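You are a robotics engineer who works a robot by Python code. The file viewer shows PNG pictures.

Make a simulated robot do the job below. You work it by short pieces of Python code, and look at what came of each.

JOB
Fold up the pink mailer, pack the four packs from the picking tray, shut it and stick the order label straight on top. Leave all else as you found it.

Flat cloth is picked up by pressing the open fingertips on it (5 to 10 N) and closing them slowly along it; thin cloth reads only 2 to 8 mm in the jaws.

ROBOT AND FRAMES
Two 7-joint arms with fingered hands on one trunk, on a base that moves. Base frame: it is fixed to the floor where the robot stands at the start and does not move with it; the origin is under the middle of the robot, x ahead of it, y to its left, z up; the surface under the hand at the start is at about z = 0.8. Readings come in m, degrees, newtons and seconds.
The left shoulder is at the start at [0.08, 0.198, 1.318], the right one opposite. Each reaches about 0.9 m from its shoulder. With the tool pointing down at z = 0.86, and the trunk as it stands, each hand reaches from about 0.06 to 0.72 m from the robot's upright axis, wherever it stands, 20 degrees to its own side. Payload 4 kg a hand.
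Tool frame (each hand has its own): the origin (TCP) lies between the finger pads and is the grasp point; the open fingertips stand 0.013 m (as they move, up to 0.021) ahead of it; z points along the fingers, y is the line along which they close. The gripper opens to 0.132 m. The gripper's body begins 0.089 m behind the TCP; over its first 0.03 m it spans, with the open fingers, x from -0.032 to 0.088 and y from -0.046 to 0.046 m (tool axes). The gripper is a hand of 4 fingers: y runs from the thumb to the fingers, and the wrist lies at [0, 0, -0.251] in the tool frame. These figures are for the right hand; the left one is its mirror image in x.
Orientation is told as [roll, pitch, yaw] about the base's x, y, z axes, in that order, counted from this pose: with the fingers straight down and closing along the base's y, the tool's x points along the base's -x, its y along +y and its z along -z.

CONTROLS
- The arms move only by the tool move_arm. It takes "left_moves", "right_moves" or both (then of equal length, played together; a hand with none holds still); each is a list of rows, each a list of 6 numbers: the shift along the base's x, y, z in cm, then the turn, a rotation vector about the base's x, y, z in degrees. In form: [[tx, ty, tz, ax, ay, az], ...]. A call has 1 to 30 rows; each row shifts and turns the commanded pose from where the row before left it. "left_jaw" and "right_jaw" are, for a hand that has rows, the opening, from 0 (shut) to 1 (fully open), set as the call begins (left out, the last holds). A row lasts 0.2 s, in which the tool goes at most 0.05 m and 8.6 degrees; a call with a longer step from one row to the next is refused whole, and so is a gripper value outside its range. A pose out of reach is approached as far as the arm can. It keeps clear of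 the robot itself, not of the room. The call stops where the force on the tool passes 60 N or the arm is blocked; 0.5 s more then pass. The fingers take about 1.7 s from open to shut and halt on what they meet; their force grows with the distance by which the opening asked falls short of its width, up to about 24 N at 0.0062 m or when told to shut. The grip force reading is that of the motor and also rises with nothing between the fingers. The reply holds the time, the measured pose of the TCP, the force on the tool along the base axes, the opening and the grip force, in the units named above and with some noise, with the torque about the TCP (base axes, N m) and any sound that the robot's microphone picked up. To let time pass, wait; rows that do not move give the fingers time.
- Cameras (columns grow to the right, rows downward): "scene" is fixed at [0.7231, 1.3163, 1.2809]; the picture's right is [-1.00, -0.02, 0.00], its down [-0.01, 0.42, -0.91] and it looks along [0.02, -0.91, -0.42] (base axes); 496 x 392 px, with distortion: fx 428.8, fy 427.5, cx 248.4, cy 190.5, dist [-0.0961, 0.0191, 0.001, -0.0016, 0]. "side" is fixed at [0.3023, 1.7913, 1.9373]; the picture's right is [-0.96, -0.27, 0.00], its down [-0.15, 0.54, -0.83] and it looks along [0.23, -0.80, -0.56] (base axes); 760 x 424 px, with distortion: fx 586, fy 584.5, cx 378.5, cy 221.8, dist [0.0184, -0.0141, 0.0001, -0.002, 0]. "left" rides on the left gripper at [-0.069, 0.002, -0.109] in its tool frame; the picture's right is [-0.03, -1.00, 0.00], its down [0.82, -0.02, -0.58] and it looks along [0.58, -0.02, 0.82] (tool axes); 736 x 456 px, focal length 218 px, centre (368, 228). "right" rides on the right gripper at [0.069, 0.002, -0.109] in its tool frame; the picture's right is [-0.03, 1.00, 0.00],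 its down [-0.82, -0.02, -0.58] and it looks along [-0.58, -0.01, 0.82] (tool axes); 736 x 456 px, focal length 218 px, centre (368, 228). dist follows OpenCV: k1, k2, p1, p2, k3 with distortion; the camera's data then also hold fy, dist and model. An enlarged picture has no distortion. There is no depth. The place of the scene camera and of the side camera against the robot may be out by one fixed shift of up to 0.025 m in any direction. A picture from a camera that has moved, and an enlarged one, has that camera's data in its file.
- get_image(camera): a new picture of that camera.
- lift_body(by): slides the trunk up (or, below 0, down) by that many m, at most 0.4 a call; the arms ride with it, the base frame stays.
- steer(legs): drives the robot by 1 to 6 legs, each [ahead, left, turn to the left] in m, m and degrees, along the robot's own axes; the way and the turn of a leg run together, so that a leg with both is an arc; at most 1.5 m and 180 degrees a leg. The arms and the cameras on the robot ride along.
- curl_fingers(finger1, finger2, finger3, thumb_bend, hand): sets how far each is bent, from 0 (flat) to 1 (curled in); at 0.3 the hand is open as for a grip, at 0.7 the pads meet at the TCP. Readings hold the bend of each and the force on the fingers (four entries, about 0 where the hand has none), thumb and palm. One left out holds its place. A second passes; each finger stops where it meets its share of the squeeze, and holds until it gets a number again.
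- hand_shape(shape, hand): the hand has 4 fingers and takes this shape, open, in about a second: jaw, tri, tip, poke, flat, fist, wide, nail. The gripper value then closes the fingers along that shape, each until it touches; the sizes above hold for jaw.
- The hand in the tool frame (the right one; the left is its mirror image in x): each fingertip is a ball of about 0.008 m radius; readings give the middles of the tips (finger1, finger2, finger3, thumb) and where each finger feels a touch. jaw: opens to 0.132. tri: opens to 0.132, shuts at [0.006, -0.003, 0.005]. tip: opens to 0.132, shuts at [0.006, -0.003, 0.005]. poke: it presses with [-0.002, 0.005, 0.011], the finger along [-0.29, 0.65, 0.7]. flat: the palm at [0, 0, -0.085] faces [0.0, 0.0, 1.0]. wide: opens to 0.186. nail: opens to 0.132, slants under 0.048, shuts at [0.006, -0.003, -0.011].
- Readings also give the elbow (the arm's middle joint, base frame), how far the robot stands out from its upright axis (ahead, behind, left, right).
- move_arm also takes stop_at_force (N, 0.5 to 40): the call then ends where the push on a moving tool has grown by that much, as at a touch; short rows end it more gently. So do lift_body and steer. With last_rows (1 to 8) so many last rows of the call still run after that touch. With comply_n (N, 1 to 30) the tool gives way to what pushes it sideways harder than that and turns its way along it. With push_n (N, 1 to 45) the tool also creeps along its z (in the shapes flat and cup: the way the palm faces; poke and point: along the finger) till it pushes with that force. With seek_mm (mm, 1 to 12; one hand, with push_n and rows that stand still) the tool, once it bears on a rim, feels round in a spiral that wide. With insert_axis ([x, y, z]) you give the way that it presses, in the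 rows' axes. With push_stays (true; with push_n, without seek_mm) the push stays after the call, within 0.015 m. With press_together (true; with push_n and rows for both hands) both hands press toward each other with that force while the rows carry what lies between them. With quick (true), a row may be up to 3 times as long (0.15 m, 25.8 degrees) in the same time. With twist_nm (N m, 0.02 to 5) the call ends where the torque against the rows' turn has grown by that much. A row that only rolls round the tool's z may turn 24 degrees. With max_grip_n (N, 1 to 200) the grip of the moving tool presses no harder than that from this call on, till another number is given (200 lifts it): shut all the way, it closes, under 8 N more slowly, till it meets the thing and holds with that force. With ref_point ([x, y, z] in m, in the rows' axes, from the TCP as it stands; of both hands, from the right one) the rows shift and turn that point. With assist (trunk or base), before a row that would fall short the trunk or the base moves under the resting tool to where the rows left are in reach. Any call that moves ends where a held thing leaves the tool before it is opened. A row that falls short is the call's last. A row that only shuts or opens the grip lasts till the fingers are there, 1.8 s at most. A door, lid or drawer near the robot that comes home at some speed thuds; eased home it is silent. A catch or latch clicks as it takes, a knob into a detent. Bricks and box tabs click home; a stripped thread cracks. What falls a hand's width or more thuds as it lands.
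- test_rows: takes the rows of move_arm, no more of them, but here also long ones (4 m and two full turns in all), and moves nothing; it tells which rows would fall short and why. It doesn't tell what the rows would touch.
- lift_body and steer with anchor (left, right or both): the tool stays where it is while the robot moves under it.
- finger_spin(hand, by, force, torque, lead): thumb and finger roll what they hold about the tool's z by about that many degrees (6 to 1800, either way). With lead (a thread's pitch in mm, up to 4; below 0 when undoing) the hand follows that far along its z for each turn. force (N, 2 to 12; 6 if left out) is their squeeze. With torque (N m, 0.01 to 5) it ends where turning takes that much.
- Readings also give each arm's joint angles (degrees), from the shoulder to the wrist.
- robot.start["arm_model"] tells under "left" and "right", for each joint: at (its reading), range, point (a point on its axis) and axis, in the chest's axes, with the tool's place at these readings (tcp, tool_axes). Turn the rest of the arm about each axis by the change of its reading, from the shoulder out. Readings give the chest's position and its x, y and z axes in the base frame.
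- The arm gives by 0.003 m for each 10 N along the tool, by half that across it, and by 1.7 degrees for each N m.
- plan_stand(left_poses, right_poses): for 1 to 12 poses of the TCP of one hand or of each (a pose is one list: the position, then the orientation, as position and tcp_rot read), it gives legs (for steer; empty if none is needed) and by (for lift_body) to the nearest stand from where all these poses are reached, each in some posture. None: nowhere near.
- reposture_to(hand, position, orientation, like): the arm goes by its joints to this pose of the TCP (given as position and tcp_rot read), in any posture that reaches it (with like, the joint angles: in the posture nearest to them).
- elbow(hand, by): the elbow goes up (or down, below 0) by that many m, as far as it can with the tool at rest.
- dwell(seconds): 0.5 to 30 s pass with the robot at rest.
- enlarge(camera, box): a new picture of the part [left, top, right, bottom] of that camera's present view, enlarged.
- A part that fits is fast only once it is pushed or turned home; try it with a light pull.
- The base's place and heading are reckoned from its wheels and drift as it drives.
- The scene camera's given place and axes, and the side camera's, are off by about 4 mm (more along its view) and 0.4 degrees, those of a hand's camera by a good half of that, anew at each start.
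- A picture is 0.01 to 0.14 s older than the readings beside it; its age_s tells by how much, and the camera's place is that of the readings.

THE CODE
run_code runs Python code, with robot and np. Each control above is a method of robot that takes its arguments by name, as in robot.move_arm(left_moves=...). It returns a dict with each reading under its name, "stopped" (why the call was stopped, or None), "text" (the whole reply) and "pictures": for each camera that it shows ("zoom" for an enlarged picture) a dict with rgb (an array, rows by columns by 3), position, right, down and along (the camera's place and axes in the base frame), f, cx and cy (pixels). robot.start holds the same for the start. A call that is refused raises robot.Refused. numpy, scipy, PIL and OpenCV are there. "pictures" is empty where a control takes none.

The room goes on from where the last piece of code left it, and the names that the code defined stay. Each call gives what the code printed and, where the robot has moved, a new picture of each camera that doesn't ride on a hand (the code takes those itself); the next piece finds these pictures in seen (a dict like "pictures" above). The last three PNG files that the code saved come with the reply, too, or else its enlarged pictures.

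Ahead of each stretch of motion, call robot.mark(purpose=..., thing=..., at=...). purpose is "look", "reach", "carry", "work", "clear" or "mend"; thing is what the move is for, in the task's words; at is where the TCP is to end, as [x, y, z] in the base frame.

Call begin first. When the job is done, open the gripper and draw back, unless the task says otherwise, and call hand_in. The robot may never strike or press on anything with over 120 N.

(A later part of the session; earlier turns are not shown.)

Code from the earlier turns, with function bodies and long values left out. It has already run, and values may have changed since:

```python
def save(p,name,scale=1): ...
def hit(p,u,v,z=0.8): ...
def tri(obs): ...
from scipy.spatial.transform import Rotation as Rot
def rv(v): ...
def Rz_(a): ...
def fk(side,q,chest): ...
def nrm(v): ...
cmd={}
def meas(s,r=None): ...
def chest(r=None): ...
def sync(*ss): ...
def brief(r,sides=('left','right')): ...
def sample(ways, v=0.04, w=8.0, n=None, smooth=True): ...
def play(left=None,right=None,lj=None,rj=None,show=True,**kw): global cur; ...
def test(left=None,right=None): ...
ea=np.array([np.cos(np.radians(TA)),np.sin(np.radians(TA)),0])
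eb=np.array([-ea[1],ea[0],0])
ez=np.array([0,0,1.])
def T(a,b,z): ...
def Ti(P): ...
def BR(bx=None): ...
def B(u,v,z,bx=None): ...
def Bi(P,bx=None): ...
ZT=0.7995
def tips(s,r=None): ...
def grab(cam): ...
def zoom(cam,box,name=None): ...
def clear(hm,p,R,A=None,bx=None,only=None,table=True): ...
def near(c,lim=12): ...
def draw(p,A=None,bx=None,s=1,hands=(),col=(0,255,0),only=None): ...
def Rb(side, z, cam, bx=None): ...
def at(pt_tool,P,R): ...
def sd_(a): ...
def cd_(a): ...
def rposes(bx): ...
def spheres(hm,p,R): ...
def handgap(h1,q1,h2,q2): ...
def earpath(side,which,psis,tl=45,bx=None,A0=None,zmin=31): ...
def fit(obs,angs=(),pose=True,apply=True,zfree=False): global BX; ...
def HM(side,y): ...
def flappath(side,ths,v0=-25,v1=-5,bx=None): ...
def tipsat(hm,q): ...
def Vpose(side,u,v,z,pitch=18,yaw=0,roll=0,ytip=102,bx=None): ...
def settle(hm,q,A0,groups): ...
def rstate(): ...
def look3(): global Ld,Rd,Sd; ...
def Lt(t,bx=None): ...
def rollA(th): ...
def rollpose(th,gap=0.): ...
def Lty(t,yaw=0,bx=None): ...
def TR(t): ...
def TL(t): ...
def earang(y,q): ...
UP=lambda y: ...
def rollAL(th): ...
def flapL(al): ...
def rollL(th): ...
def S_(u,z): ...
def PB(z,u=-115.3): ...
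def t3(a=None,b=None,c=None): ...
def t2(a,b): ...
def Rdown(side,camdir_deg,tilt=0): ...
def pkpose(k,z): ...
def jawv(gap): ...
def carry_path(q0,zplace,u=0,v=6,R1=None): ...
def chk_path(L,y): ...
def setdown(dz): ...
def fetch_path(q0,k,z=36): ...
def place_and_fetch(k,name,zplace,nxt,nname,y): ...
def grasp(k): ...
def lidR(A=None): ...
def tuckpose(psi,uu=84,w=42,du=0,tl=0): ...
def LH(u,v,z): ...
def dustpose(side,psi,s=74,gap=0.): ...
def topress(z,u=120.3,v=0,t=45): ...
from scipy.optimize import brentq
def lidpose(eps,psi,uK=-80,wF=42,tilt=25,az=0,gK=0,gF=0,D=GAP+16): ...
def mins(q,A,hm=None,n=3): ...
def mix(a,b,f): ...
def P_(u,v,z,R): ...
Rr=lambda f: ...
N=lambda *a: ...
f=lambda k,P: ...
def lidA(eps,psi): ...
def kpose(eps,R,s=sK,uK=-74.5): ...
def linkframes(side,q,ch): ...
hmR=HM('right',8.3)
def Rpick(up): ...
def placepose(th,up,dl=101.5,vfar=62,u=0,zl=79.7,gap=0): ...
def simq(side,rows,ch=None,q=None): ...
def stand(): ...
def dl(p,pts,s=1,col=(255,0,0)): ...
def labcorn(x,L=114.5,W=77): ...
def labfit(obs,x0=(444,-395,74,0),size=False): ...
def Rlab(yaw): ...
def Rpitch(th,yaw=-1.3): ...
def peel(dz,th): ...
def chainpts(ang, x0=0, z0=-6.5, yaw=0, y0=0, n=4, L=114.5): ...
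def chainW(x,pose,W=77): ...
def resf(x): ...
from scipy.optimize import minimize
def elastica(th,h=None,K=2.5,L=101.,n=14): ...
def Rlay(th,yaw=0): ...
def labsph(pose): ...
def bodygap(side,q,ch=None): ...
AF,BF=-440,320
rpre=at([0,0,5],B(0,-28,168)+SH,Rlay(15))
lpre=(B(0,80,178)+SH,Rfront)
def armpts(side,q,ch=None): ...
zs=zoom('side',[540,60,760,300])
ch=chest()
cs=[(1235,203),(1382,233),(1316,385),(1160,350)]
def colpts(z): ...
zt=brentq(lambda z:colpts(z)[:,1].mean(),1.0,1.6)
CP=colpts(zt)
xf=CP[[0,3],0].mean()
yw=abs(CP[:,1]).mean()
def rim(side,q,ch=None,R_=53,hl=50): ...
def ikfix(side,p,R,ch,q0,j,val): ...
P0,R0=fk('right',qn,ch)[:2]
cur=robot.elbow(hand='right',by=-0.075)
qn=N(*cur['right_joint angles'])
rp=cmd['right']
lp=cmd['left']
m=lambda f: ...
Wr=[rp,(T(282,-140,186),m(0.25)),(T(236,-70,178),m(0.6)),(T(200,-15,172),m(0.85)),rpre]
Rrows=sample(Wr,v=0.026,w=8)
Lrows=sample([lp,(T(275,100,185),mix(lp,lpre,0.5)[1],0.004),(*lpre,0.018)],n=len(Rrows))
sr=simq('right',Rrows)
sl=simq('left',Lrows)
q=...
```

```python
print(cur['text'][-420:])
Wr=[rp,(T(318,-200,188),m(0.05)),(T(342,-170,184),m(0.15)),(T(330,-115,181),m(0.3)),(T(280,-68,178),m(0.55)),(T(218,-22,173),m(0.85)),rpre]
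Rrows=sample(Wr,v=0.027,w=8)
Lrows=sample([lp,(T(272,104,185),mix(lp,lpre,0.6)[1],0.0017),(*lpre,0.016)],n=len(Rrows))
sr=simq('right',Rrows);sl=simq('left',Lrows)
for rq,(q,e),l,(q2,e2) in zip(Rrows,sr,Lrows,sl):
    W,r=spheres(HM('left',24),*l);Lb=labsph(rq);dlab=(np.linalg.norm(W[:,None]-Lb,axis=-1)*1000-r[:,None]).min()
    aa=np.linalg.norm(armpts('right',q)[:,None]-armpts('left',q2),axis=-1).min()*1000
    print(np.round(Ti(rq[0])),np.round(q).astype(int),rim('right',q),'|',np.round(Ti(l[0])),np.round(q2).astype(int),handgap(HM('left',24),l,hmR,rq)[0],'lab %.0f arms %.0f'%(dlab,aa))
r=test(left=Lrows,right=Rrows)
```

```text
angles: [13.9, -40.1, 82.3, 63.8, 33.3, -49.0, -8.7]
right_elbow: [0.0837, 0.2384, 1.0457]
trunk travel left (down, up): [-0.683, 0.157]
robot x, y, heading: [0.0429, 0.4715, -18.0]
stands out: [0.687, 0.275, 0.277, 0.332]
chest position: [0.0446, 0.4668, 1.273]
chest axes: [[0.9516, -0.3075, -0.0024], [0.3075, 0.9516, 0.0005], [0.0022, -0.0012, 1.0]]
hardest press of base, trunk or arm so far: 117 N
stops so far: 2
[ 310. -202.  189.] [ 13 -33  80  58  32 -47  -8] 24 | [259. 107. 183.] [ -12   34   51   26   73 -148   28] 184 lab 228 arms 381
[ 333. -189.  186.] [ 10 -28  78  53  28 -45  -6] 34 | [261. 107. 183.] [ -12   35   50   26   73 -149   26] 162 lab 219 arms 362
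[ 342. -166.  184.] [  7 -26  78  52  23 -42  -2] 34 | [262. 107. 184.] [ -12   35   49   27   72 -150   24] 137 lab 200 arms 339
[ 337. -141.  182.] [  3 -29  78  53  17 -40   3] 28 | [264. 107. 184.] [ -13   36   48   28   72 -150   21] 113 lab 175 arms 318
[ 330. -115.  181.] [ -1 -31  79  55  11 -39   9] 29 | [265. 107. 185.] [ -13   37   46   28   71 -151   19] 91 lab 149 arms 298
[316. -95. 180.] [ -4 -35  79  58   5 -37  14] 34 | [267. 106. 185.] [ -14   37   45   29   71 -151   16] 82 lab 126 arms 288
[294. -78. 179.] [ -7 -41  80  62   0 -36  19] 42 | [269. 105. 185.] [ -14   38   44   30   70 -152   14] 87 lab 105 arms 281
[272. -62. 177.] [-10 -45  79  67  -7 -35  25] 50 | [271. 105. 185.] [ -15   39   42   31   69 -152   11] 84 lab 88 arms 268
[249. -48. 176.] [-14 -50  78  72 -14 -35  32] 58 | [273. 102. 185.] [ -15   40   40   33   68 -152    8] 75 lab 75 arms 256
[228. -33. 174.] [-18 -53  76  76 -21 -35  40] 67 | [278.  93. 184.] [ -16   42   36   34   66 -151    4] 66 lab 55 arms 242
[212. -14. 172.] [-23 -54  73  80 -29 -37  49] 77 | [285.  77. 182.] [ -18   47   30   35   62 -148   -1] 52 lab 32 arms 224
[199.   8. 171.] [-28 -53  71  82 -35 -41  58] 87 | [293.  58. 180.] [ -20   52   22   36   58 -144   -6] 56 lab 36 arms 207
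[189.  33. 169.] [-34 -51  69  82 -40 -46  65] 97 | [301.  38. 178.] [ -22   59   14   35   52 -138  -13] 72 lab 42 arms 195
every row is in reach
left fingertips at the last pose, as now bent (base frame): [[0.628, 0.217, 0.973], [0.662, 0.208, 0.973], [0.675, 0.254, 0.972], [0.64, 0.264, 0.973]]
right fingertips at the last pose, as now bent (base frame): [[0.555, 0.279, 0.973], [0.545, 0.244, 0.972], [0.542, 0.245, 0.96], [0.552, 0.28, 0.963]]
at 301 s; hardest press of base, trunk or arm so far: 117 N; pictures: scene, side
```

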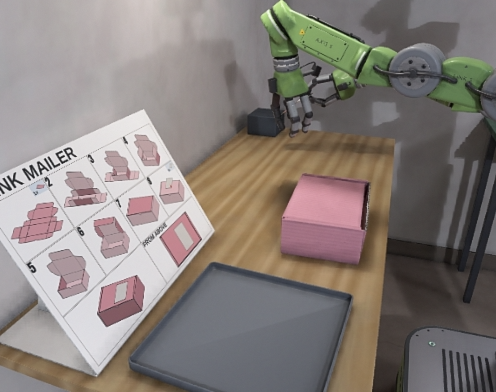

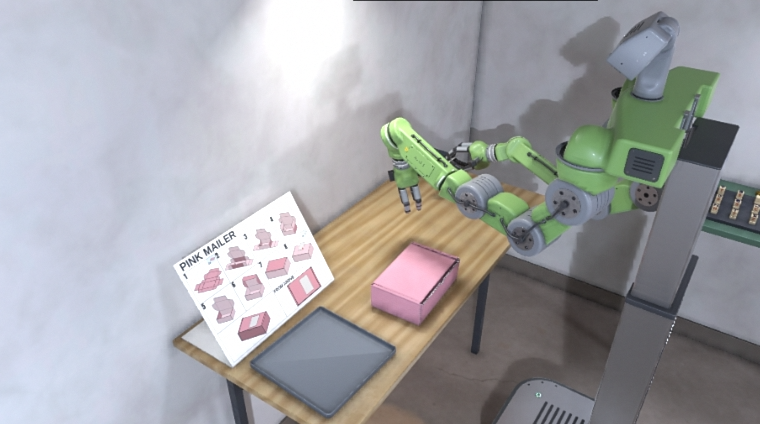

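```python
Wr=[rp,(T(330,-202,186),m(0.05)),(T(362,-175,181),m(0.15)),(T(355,-118,178),m(0.3),0.022),(T(300,-68,176),m(0.55),0.027),(T(222,-22,172),m(0.85),0.027),(*rpre,0.027)]
Rrows=sample(Wr,v=0.02,w=8)
Lrows=sample([lp,(T(272,108,188),mix(lp,lpre,0.6)[1],0.0012),(*lpre,0.018)],n=len(Rrows))
sr=simq('right',Rrows);sl=simq('left',Lrows);ok=True
for i,(rq,(q,e),l,(q2,e2)) in enumerate(zip(Rrows,sr,Lrows,sl)):
    W,r=spheres(HM('left',24),*l);Lb=labsph(rq);dlab=(np.linalg.norm(W[:,None]-Lb,axis=-1)*1000-r[:,None]).min()
    hg=handgap(HM('left',24),l,hmR,rq)[0];print(np.round(Ti(rq[0])),rim('right',q),hg,round(dlab))
    if hg<35 or dlab<25 or (i>1 and rim('right',q)<35): ok=False
print(ok)
if ok:
    robot.mark(purpose='mend',thing='order label (swing clear of the column)',at=[float(x) for x in Rrows[7][0]])
    play(left=Lrows[:8],right=Rrows[:8])
    qn=N(*cur['right_joint angles']);print('gap',rim('right',qn),[rim('right',q) for q,e in simq('right',Rrows[8:])])
```

```text
[ 304. -206.  189.] 22 190 231
[ 323. -204.  187.] 32 180 232
[ 341. -197.  185.] 42 167 230
[ 357. -183.  182.] 49 150 222
[ 363. -169.  180.] 50 134 212
[ 361. -148.  179.] 45 113 193
[ 357. -124.  178.] 41 91 171
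[ 346. -103.  177.] 37 75 149
[325. -86. 177.] 38 72 126
[302. -70. 176.] 45 78 105
[279. -56. 175.] 52 81 89
[254. -44. 174.] 59 77 78
[232. -31. 173.] 67 71 61
[215. -13. 171.] 77 54 36
[201.   8. 170.] 87 54 35
[189.  33. 169.] 97 72 42
True
t=303.8 stopped=None
 left p=[0.637, 0.3153, 0.9888] rot=[4.0, -6.8, -170.8] F=[0.9, -0.1, 0.0] M=[0.03, -0.01, 0.0] gap=0.032 fingerF=[0.0, 0.1, 0.0, 0.1, 0.1, 0.0] q=[-13, 35, 51, 26, 69, -150, 15]
 right p=[0.6506, 0.0854, 0.9766] rot=[69.5, -0.1, -106.0] F=[0.0, 0.1, 0.8] M=[0.03, 0.04, 0.02] gap=0.000 fingerF=[9.8, 8.2, 7.8, 0.1, 9.4, 0.0] q=[-2, -27, 76, 53, 9, -36, 10]
  right_touch: [[0.018, 0.0011, 0.0052], [-0.0178, -0.0007, 0.0042], [-0.0175, -0.001, 0.005], [0.0192, 0.0015, 0.0053]]
  left joints allow a turn about the tool's z of: [200.0, -170.0]
  right joints allow a turn about the tool's z of: [160.0, -180.0]
  hardest press of base, trunk or arm so far: 117 N
  stops so far: 2
  err left [-3.1  2.2  1.5] mm 0.3 deg
  err right [-2.7 -1.8 -0.3] mm 0.3 deg
gap 36 [38, 45, 52, 59, 67, 77, 87, 97]
at 304 s; hardest press of base, trunk or arm so far: 117 N; pictures: scene, side
```

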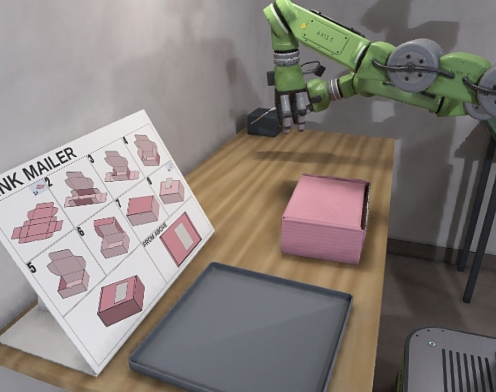

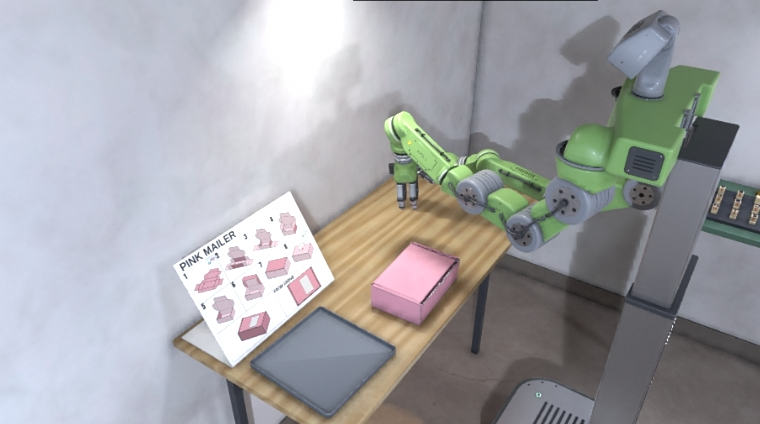

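```python
robot.mark(purpose='carry',thing='order label',at=[float(x) for x in B(0,-36,100)])
play(left=Lrows[8:],right=Rrows[8:])
print('gap',rim('right',N(*cur['right_joint angles'])))
if not cur['stopped']:
    (a0,b0),hd=stand();d=Rz_(-hd)@((AF-a0)*ea+(BF+5-b0)*eb)/1000
    cur=robot.steer(legs=[[float(d[0]),float(d[1]),0.0]]);sync();brief(cur);print(stand(),np.round(Bi(meas('right')[0])),np.round(Bi(meas('left')[0])))
pl=grab('left');pr=grab('right')
save(draw(pl,s=1.5,only=['lid','sL','sR','front']),'a.png');save(draw(pr,s=1.5,only=['lid','sL','sR','front']),'b.png')
zc=zoom('scene',[262,120,392,240]);save(draw(zc,s=2,only=['lid']),'c.png')
```

```text
t=306.5 stopped=None
 left p=[0.6517, 0.2371, 0.9774] rot=[0.0, 0.1, 164.7] F=[-0.5, -0.3, 0.7] M=[0.01, -0.04, 0.03] gap=0.032 fingerF=[0.0, 0.0, 0.0, 0.0, 0.0, 0.1] q=[-22, 55, 22, 29, 50, -135, -15]
 right p=[0.5441, 0.26, 0.9688] rot=[75.1, -0.3, -105.1] F=[0.4, -0.3, -0.3] M=[0.01, 0.01, 0.05] gap=0.000 fingerF=[10.0, 7.8, 7.1, 0.1, 8.9, 0.1] q=[-33, -50, 66, 84, -39, -46, 64]
  right_touch: [[0.0187, 0.0008, 0.0052], [-0.018, -0.0014, 0.0054], [-0.0183, -0.0011, 0.0045], [0.0181, 0.001, 0.0058]]
  left joints allow a turn about the tool's z of: [160.0, -190.0]
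  right joints allow a turn about the tool's z of: [110.0, -250.0]
  hardest press of base, trunk or arm so far: 117 N
  stops so far: 2
  err left [-1.   1.9 -0.1] mm 0.3 deg
  err right [ 0.4 -4.4  0. ] mm 0.3 deg
gap 96
t=308.9 stopped=None
 left p=[0.6426, 0.5038, 0.9778] rot=[0.1, 0.1, 164.7] F=[-0.3, 0.4, 1.0] M=[0.04, -0.02, -0.02] gap=0.032 fingerF=[0.0, 0.1, 0.0, 0.0, 0.0, 0.0] q=[-22, 55, 22, 29, 50, -135, -15]
 right p=[0.5356, 0.5252, 0.9684] rot=[75.1, -0.2, -105.1] F=[-0.2, -0.1, 0.6] M=[0.03, 0.02, 0.0] gap=0.000 fingerF=[9.8, 7.2, 7.3, 0.0, 9.6, 0.0] q=[-33, -50, 66, 84, -39, -46, 64]
  right_touch: [[0.019, 0.0008, 0.0046], [-0.018, -0.001, 0.0047], [-0.0181, -0.0017, 0.0047], [0.0188, 0.0013, 0.0049]]
  hardest press of base, trunk or arm so far: 117 N
  stops so far: 2
(array([-438.3529,  327.2884]), -17.8) [ -8. -29. 169.] [-15.  80. 178.]
at 309 s; hardest press of base, trunk or arm so far: 117 N; pictures: scene, side, a.png, b.png, c.png
```

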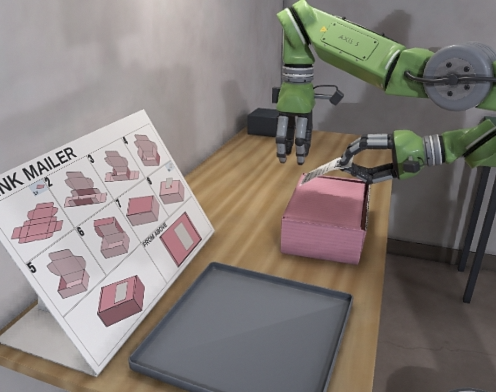

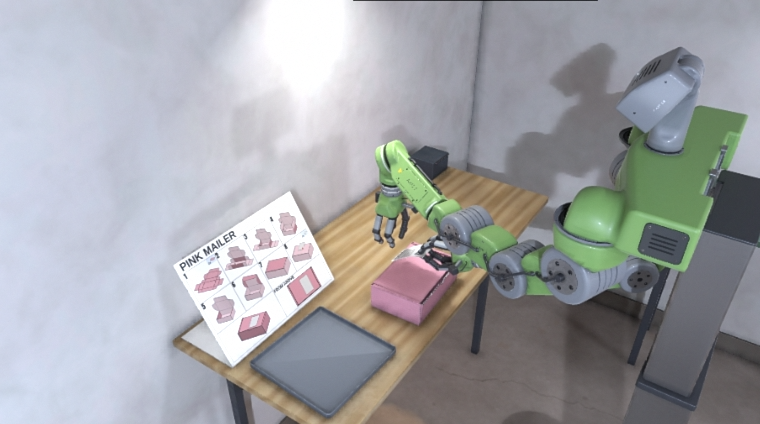

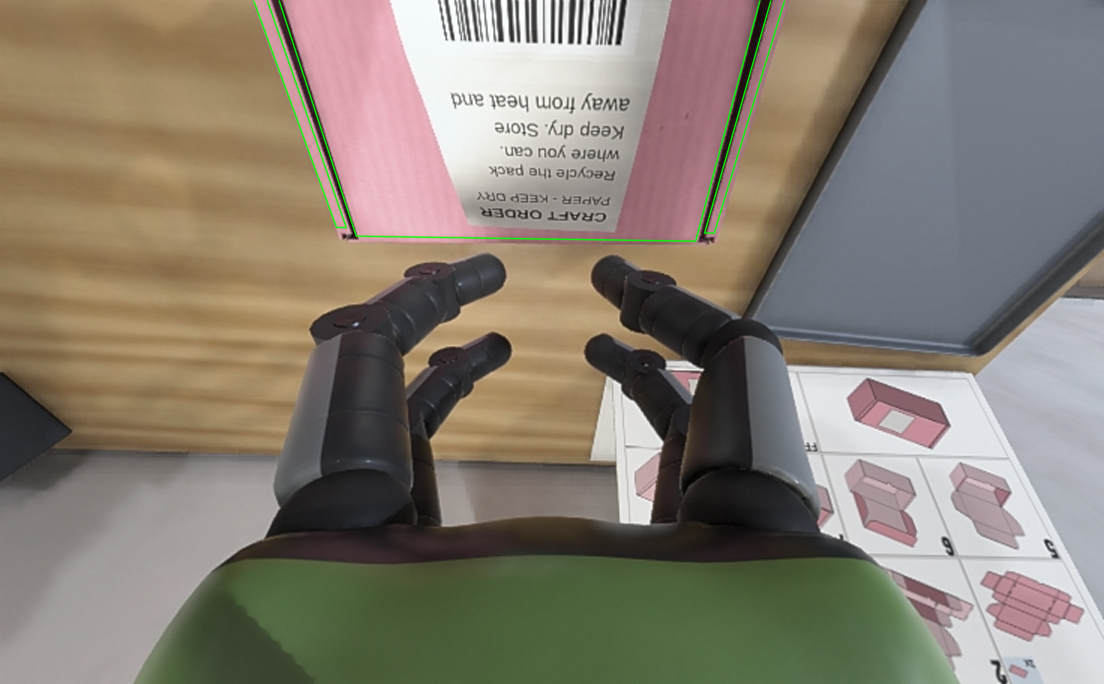

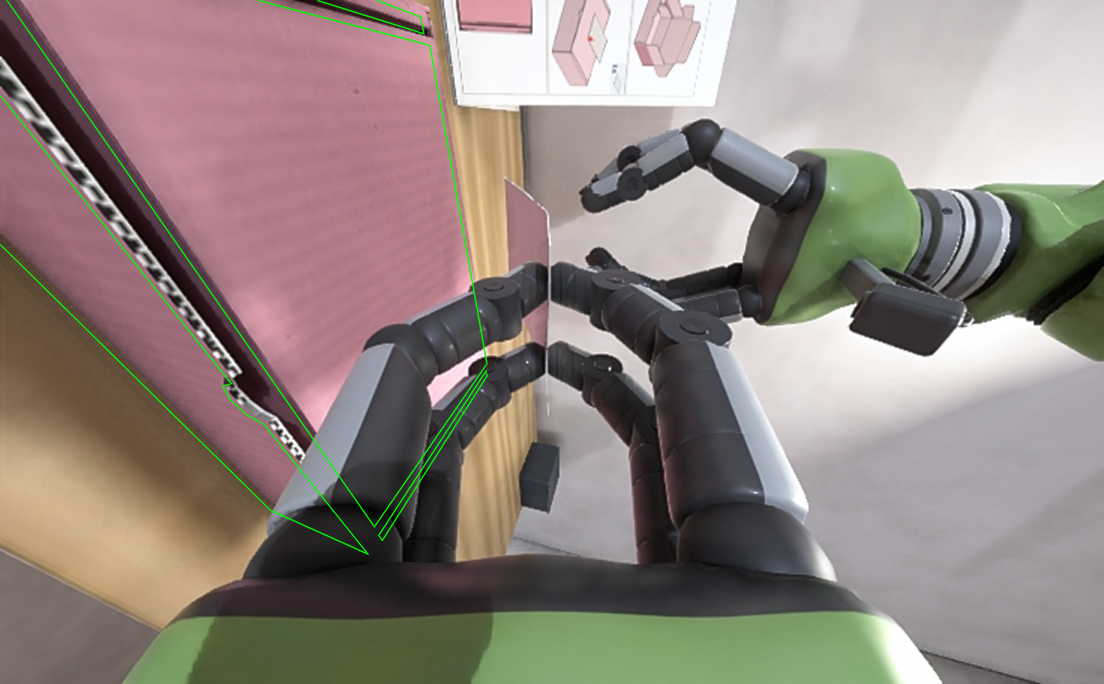

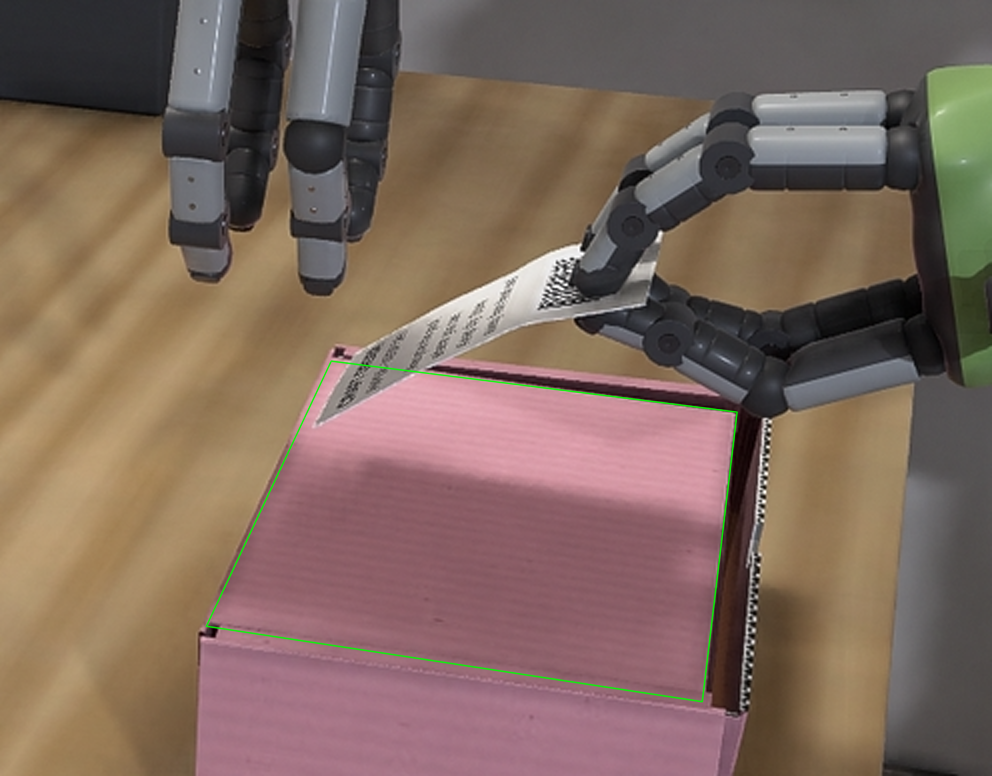

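```python
zl=zoom('left',[200,0,500,180]);zr=zoom('right',[270,0,400,290]);zc=zoom('scene',[284,150,384,230]);zs=zoom('side',[365,225,470,300])
save(draw(zl,s=2,only=['lid']),'a.png');save(draw(zc,s=2,only=['lid']),'b.png');save(draw(zs,s=2,only=['lid']),'c.png')
```

```text
at 309 s; hardest press of base, trunk or arm so far: 117 N; pictures: a.png, b.png, c.png
```

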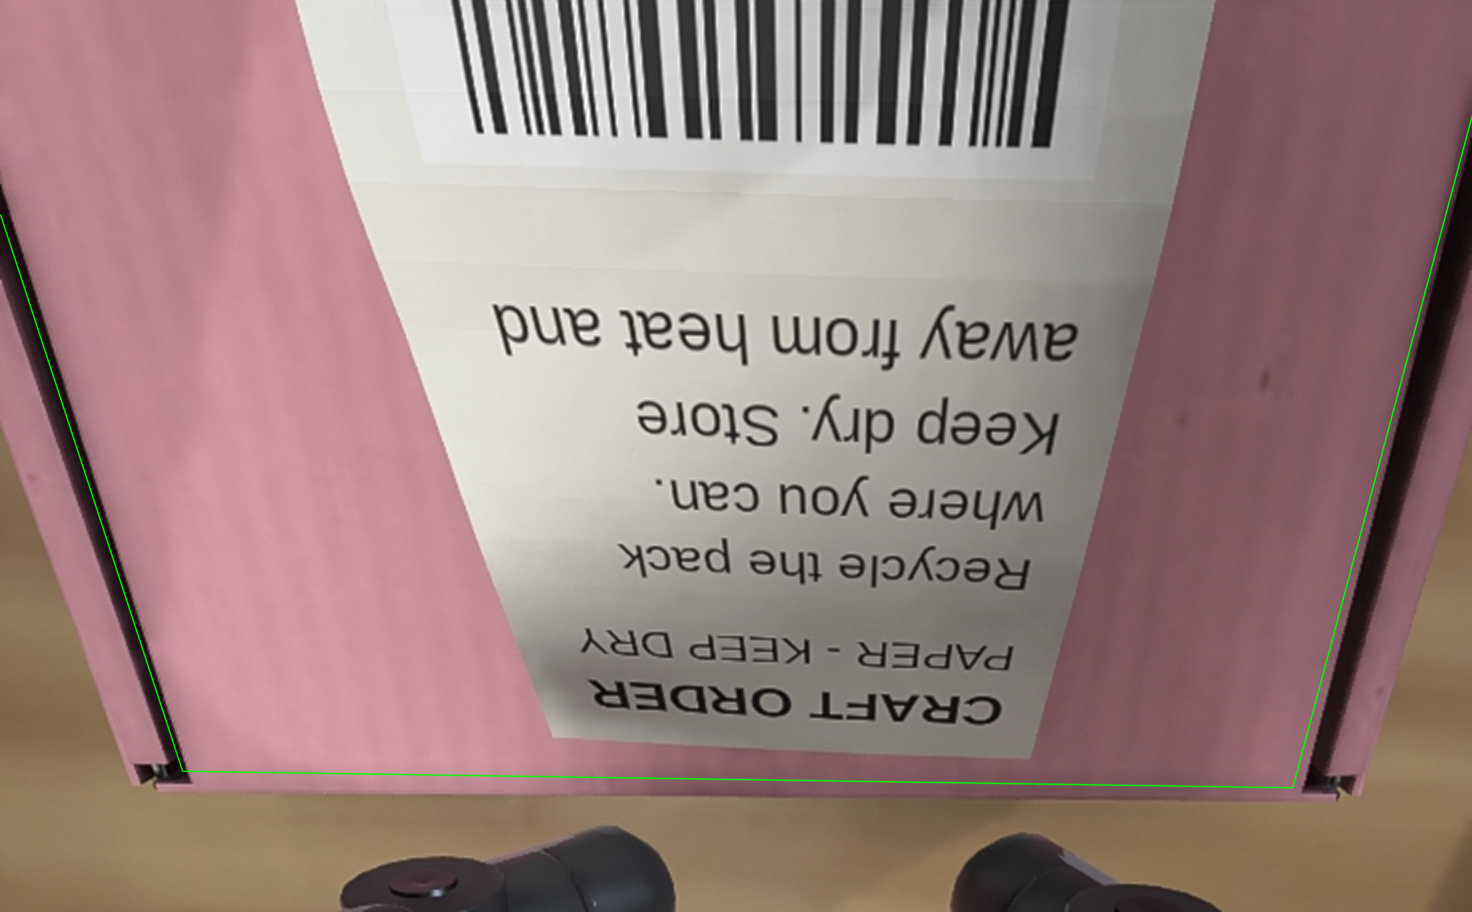

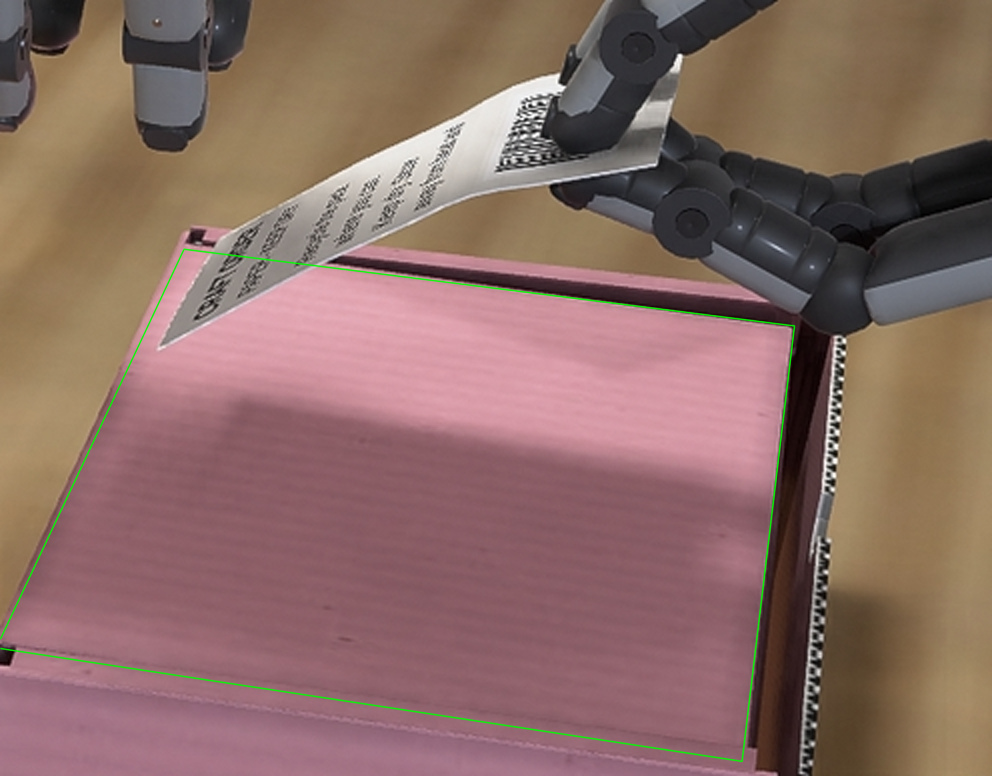

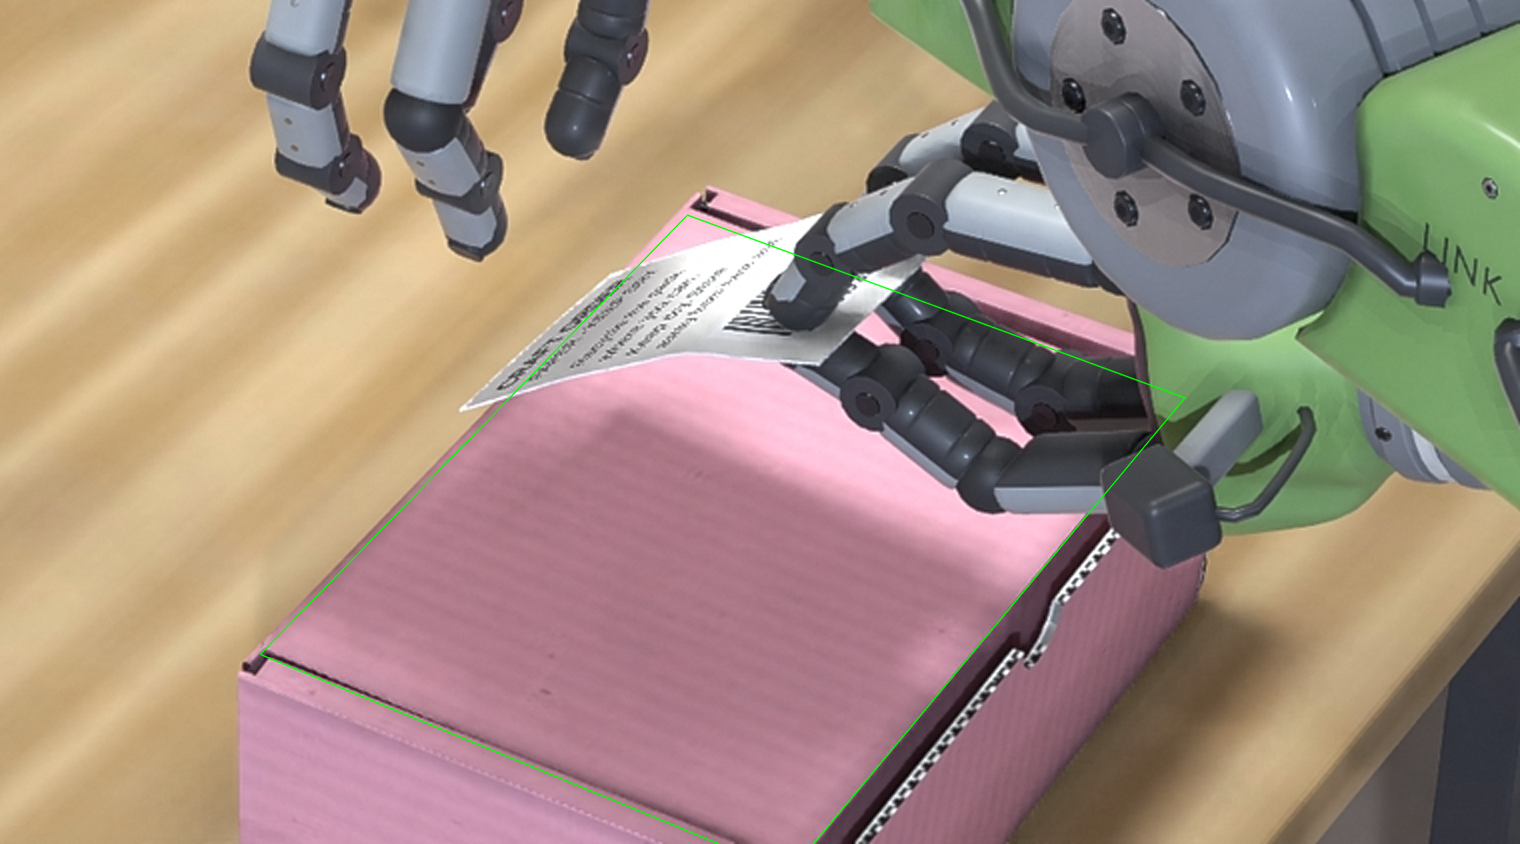

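```python
h2=lambda u,v,s=2:((u+.5)/s-.5,(v+.5)/s-.5)
# box from the fixed cameras
obsF=[(zs,N(*h2(699,194)),'back',(117,153,-1)),(zs,N(*h2(244,668)),'back',(-117,153,-1)),(zc,N(*h2(791,328)),'lid',(110,303.5,-1)),(zs,N(*h2(1022,648)),'front',(-10,-153,0)),(zc,N(*h2(190,229)),'back',(117,153,-1))]
bxF,AF_=fit(obsF,angs=(),apply=False)
obsL=[(zl,N(*h2(157,787)),'back',(117,153,-0.5)),(zl,N(*h2(1337,797)),'back',(-117,153,-0.5)),(zl,N(*h2(136,766)),'sR',(197.5,73.5,-1.5)),(zl,N(*h2(1362,777)),'sL',(-197.5,73.5,-1.5))]
bxL,AL_=fit(obsL,angs=(),apply=False)
def Bi2(P,bx): return (P-np.r_[bx['c'][:2],ZT])@BR(bx)*1000
for nm,ob in dict(FL=[(zc,*h2(159,349)),(zs,*h2(460,411))],FL3=[(zc,*h2(159,349)),(zs,*h2(460,411)),(zl,*h2(1032,758))],FLh=[(pr,*h2(505,179,1.5)),(zl,*h2(1032,758))],FR=[(zl,*h2(552,737)),(zs,*h2(612,272))],NL=[(zc,*h2(657,165)),(zs,*h2(819,365))]).items():
    X,r=tri(ob);print(nm,np.round(Bi(X),1),np.round(Bi2(X,bxF),1),np.round(Bi2(X,bxL),1),r)
for z in (120,123,126):
    a=Bi2(hit(zl,*h2(1032,758),ZT+z/1000),bxL);b=Bi2(hit(zl,*h2(552,737),ZT+z/1000),bxL);print(z,np.round(a,1),np.round(b,1),'w %.1f yaw %.1f'%(np.linalg.norm(b-a),np.degrees(np.arctan2(b[1]-a[1],b[0]-a[0]))))
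# lid side edges in the left camera
for uv in [(190,781),(0,185),(1303,790),(1472,130)]: print(np.round(Bi2(hit(zl,*h2(*uv),ZT+0.078),bxL),1))
# label side edges, by width
for (p1,p2) in [((296,0),(1213,0))]:
    for z in (160,164,168):
        a=Bi2(hit(zl,*h2(*p2),ZT+z/1000),bxL);b=Bi2(hit(zl,*h2(*p1),ZT+z/1000),bxL);print(z,np.round(a,1),np.round(b,1))
print(np.round([Bi(t) for t in tips('right')],1))
```

```text
box [132.9 270.7] phi -2.3 moved [2.2 0.2] -0.0 deg  {} res [ 0.1  0.7  0.3 -1.3  0.8 -2.4 -0.3  0.4 -1.2  1.5]
box [135.2 274.6] phi -2.6 moved [-1.7  2.7] 0.4 deg  {} res [ 1.5  0.6 -0.5  0.6 -1.  -0.6  0.4 -0.7]
FL [-46.8  59.  121. ] [-49.   58.8 121. ] [-44.7  56.6 121. ] [array([-0.3, -0.5]), array([-0.1,  0.5])]
FL3 [-48.2  59.3 122. ] [-50.3  59.1 122. ] [-46.1  56.9 122. ] [array([-1.4, -1.4]), array([-1.9,  0.2]), array([-0.7, -4.9])]
FLh [-48.6  60.9 121.6] [-50.8  60.7 121.6] [-46.5  58.5 121.6] [array([ 0., -0.]), array([-0.2, -0.1])]
FR [ 26.5  58.1 119.5] [ 24.3  57.9 119.5] [ 28.5  55.3 119.5] [array([-1.9, -4.3]), array([-2.7, -0.5])]
NL [-45.1 -40.1 174.2] [-47.3 -40.3 174.2] [-43.7 -42.5 174.2] [array([-0.4, -0.7]), array([0. , 0.7])]
120 [-46.9  59.  120. ] [ 28.   56.4 120. ] w 75.0 yaw -2.0
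123 [-46.3  58.1 123. ] [ 27.3  55.6 123. ] w 73.6 yaw -2.0
126 [-45.7  57.2 126. ] [ 26.5  54.7 126. ] w 72.3 yaw -2.0
[111.2  77.8  78. ]
[109.4 -11.5  78. ]
[-110.1   77.7   78. ]
[-108.4  -19.7   78. ]
160 [-46.6 -17.1 160. ] [ 31.3 -16.4 160. ]
164 [-45.6 -16.4 164. ] [ 29.9 -15.6 164. ]
168 [-44.5 -15.6 168. ] [ 28.5 -14.9 168. ]
[[-25.4 -21.8 173. ]
 [ 10.3 -22.9 172.9]
 [ 10.2 -26.1 161.8]
 [-26.6 -24.9 163.6]]
at 309 s; hardest press of base, trunk or arm so far: 117 N; pictures: none, as the robot has not moved
```

```python
def seg3(th,h=None,k=1.0,Ls=(22.2,38.2,38.2)):
    Ls=np.array(Ls)
    def shape(a): a=np.r_[np.radians(th),a];return np.r_[0,np.cumsum(np.cos(a)*Ls)],np.r_[0,-np.cumsum(np.sin(a)*Ls)]
    def E(a):
        x,z=shape(a);d=np.diff(np.r_[np.radians(th),a]);return 0.5*k*(d*d).sum()+((z[2:]+z[1:-1])/2).sum()/38.2
    cons=[] if h is None else [dict(type='ineq',fun=lambda a:(shape(a)[1][2:]+h)/38)]
    o=minimize(E,np.full(2,0.1),constraints=cons,method='SLSQP',options=dict(ftol=1e-11,maxiter=200));return (*shape(o.x),np.degrees(o.x))
for k in (5,6,7): x,z,a=seg3(15,k=k);print(k,np.round([x[-1],z[-1]],1),np.round(a))
for K in (2.1,2.3,2.5): x,z,a=elastica(15,K=K,L=98.5);print(K,np.round([x[-1],z[-1]],1),np.round(a[-1]))
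BX=dict(c=(bxL['c']+bxF['c'])/2,ang=(bxL['ang']+bxF['ang'])/2)
sch=[(47,15),(42,18),(36,23),(30,28),(24,34),(19,40)]
for hh,th in sch:
    x,z,a=seg3(th,hh,k=6);x2,z2,a2=elastica(th,hh,K=2.2,L=98.5)
    q=at([0,0,5],B(0,61.2-x[-1],78.6+hh),Rlay(th))
    print(hh,th,'seg3 %.1f'%x[-1],np.round(a),'elast %.1f'%x2[-1],near(clear(hmR,*q),20))
```

```text
5 [ 83.2 -50.7] [34. 38.]
6 [ 85.4 -47.5] [31. 35.]
7 [ 87. -45.] [29. 33.]
2.1 [ 86.5 -46.5] 33.0
2.3 [ 85.5 -48.1] 34.0
2.5 [ 84.5 -49.6] 35.0
47 15 seg3 85.7 [31. 35.] elast 86.1 {'front': (12.0, 'thp'), 'lid': (13.6, 'thp'), 'tuck': (14.6, 'f3p')}
42 18 seg3 89.0 [27. 28.] elast 89.0 {'front': (9.9, 'thp'), 'lid': (13.5, 'thp'), 'tuck': (14.0, 'thp')}
36 23 seg3 91.7 [23. 19.] elast 91.6 {'front': (9.3, 'f3p'), 'lid': (13.4, 'thm'), 'tuck': (14.3, 'thm')}
30 28 seg3 93.2 [19. 10.] elast 93.3 {'front': (9.1, 'f3p'), 'lid': (12.0, 'thm'), 'tuck': (13.0, 'f3m')}
24 34 seg3 93.3 [16.  2.] elast 94.0 {'front': (9.2, 'thm'), 'lid': (9.9, 'f3T'), 'tuck': (11.8, 'f3m')}
19 40 seg3 93.1 [ 7. -0.] elast 94.4 {'lid': (5.4, 'thT'), 'front': (9.5, 'thm'), 'tuck': (11.1, 'thm')}
at 309 s; hardest press of base, trunk or arm so far: 117 N; pictures: none, as the robot has not moved
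```

```python
sync();rp=cmd['right'];lp=cmd['left']
Pn=rp[0]+rp[1]@N(0,0,5)/1000;print(np.round(Bi(Pn),1))
def Rlay2(th,yaw=0.6,roll=-1.5): return rv(BR()[:,1]*roll)@Rlay(th,yaw)
print('roll check (right side up >0):',np.round(BR().T@Rlay2(15)@N(-1,0,0),3))
pb=Bi(Pn);U0=pb[0]+9+0.6;V0=pb[1]+3
q1=at([0,0,5],B(U0,V0,pb[2]-35),Rlay2(15))
Rfront=Rb('left',(0,0,-1),(0,-1,0))
l1=(B(0,52,152),Rfront)
Rrows=sample([rp,q1],n=5);Lrows=sample([lp,l1],n=5)
sr=simq('right',Rrows);print([rim('right',q) for q,e in sr],handgap(HM('left',24),l1,hmR,q1),near(clear(hmR,*q1),30))
W,r=spheres(HM('left',24),*l1);print((np.linalg.norm(W[:,None]-labsph(q1),axis=-1)*1000-r[:,None]).min())
robot.mark(purpose='carry',thing='order label',at=[float(x) for x in q1[0]])
play(left=Lrows,right=Rrows)
zl=zoom('left',[170,0,560,240]);zc=zoom('scene',[284,160,384,240]);zs=zoom('side',[365,225,470,300]);pr=grab('right')
save(draw(zl,s=2,only=['lid']),'a.png');save(draw(zc,s=2,only=['lid']),'b.png');save(draw(zs,s=2,only=['lid']),'c.png')
```

```text
[ -8.2 -25.6 167.6]
roll check (right side up >0): [1.    0.01  0.026]
[94, 94, 93, 92, 91] (39, 'f1T', 'f2T') {'front': (18.8, 'thp'), 'lid': (19.6, 'thp'), 'tuck': (20.7, 'thp')}
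31.285897366046584
t=310.4 stopped=None
 left p=[0.613, 0.4952, 0.9515] rot=[0.0, 0.1, 165.2] F=[-0.3, 0.1, 0.2] M=[-0.01, 0.01, 0.02] gap=0.032 fingerF=[0.0, 0.1, 0.1, 0.1, 0.0, 0.1] q=[-24, 46, 28, 33, 51, -136, -11]
 right p=[0.5357, 0.5118, 0.9331] rot=[74.8, -1.6, -104.6] F=[0.5, 0.5, -0.1] M=[0.0, 0.01, -0.01] gap=0.000 fingerF=[9.8, 7.1, 7.1, 0.0, 9.9, 0.0] q=[-31, -48, 61, 82, -43, -40, 64]
  right_touch: [[0.0193, 0.0013, 0.0054], [-0.0184, -0.0001, 0.0047], [-0.0179, -0.0004, 0.0049], [0.0188, 0.0014, 0.0045]]
  left joints allow a turn about the tool's z of: [170.0, -190.0]
  right joints allow a turn about the tool's z of: [110.0, -260.0]
  hardest press of base, trunk or arm so far: 117 N
  stops so far: 2
  err left [-0.2 -0.9  0. ] mm 0.1 deg
  err right [-0.3 -3.3 -0.3] mm 0.4 deg
at 310 s; hardest press of base, trunk or arm so far: 117 N; pictures: scene, side, a.png, b.png, c.png
```

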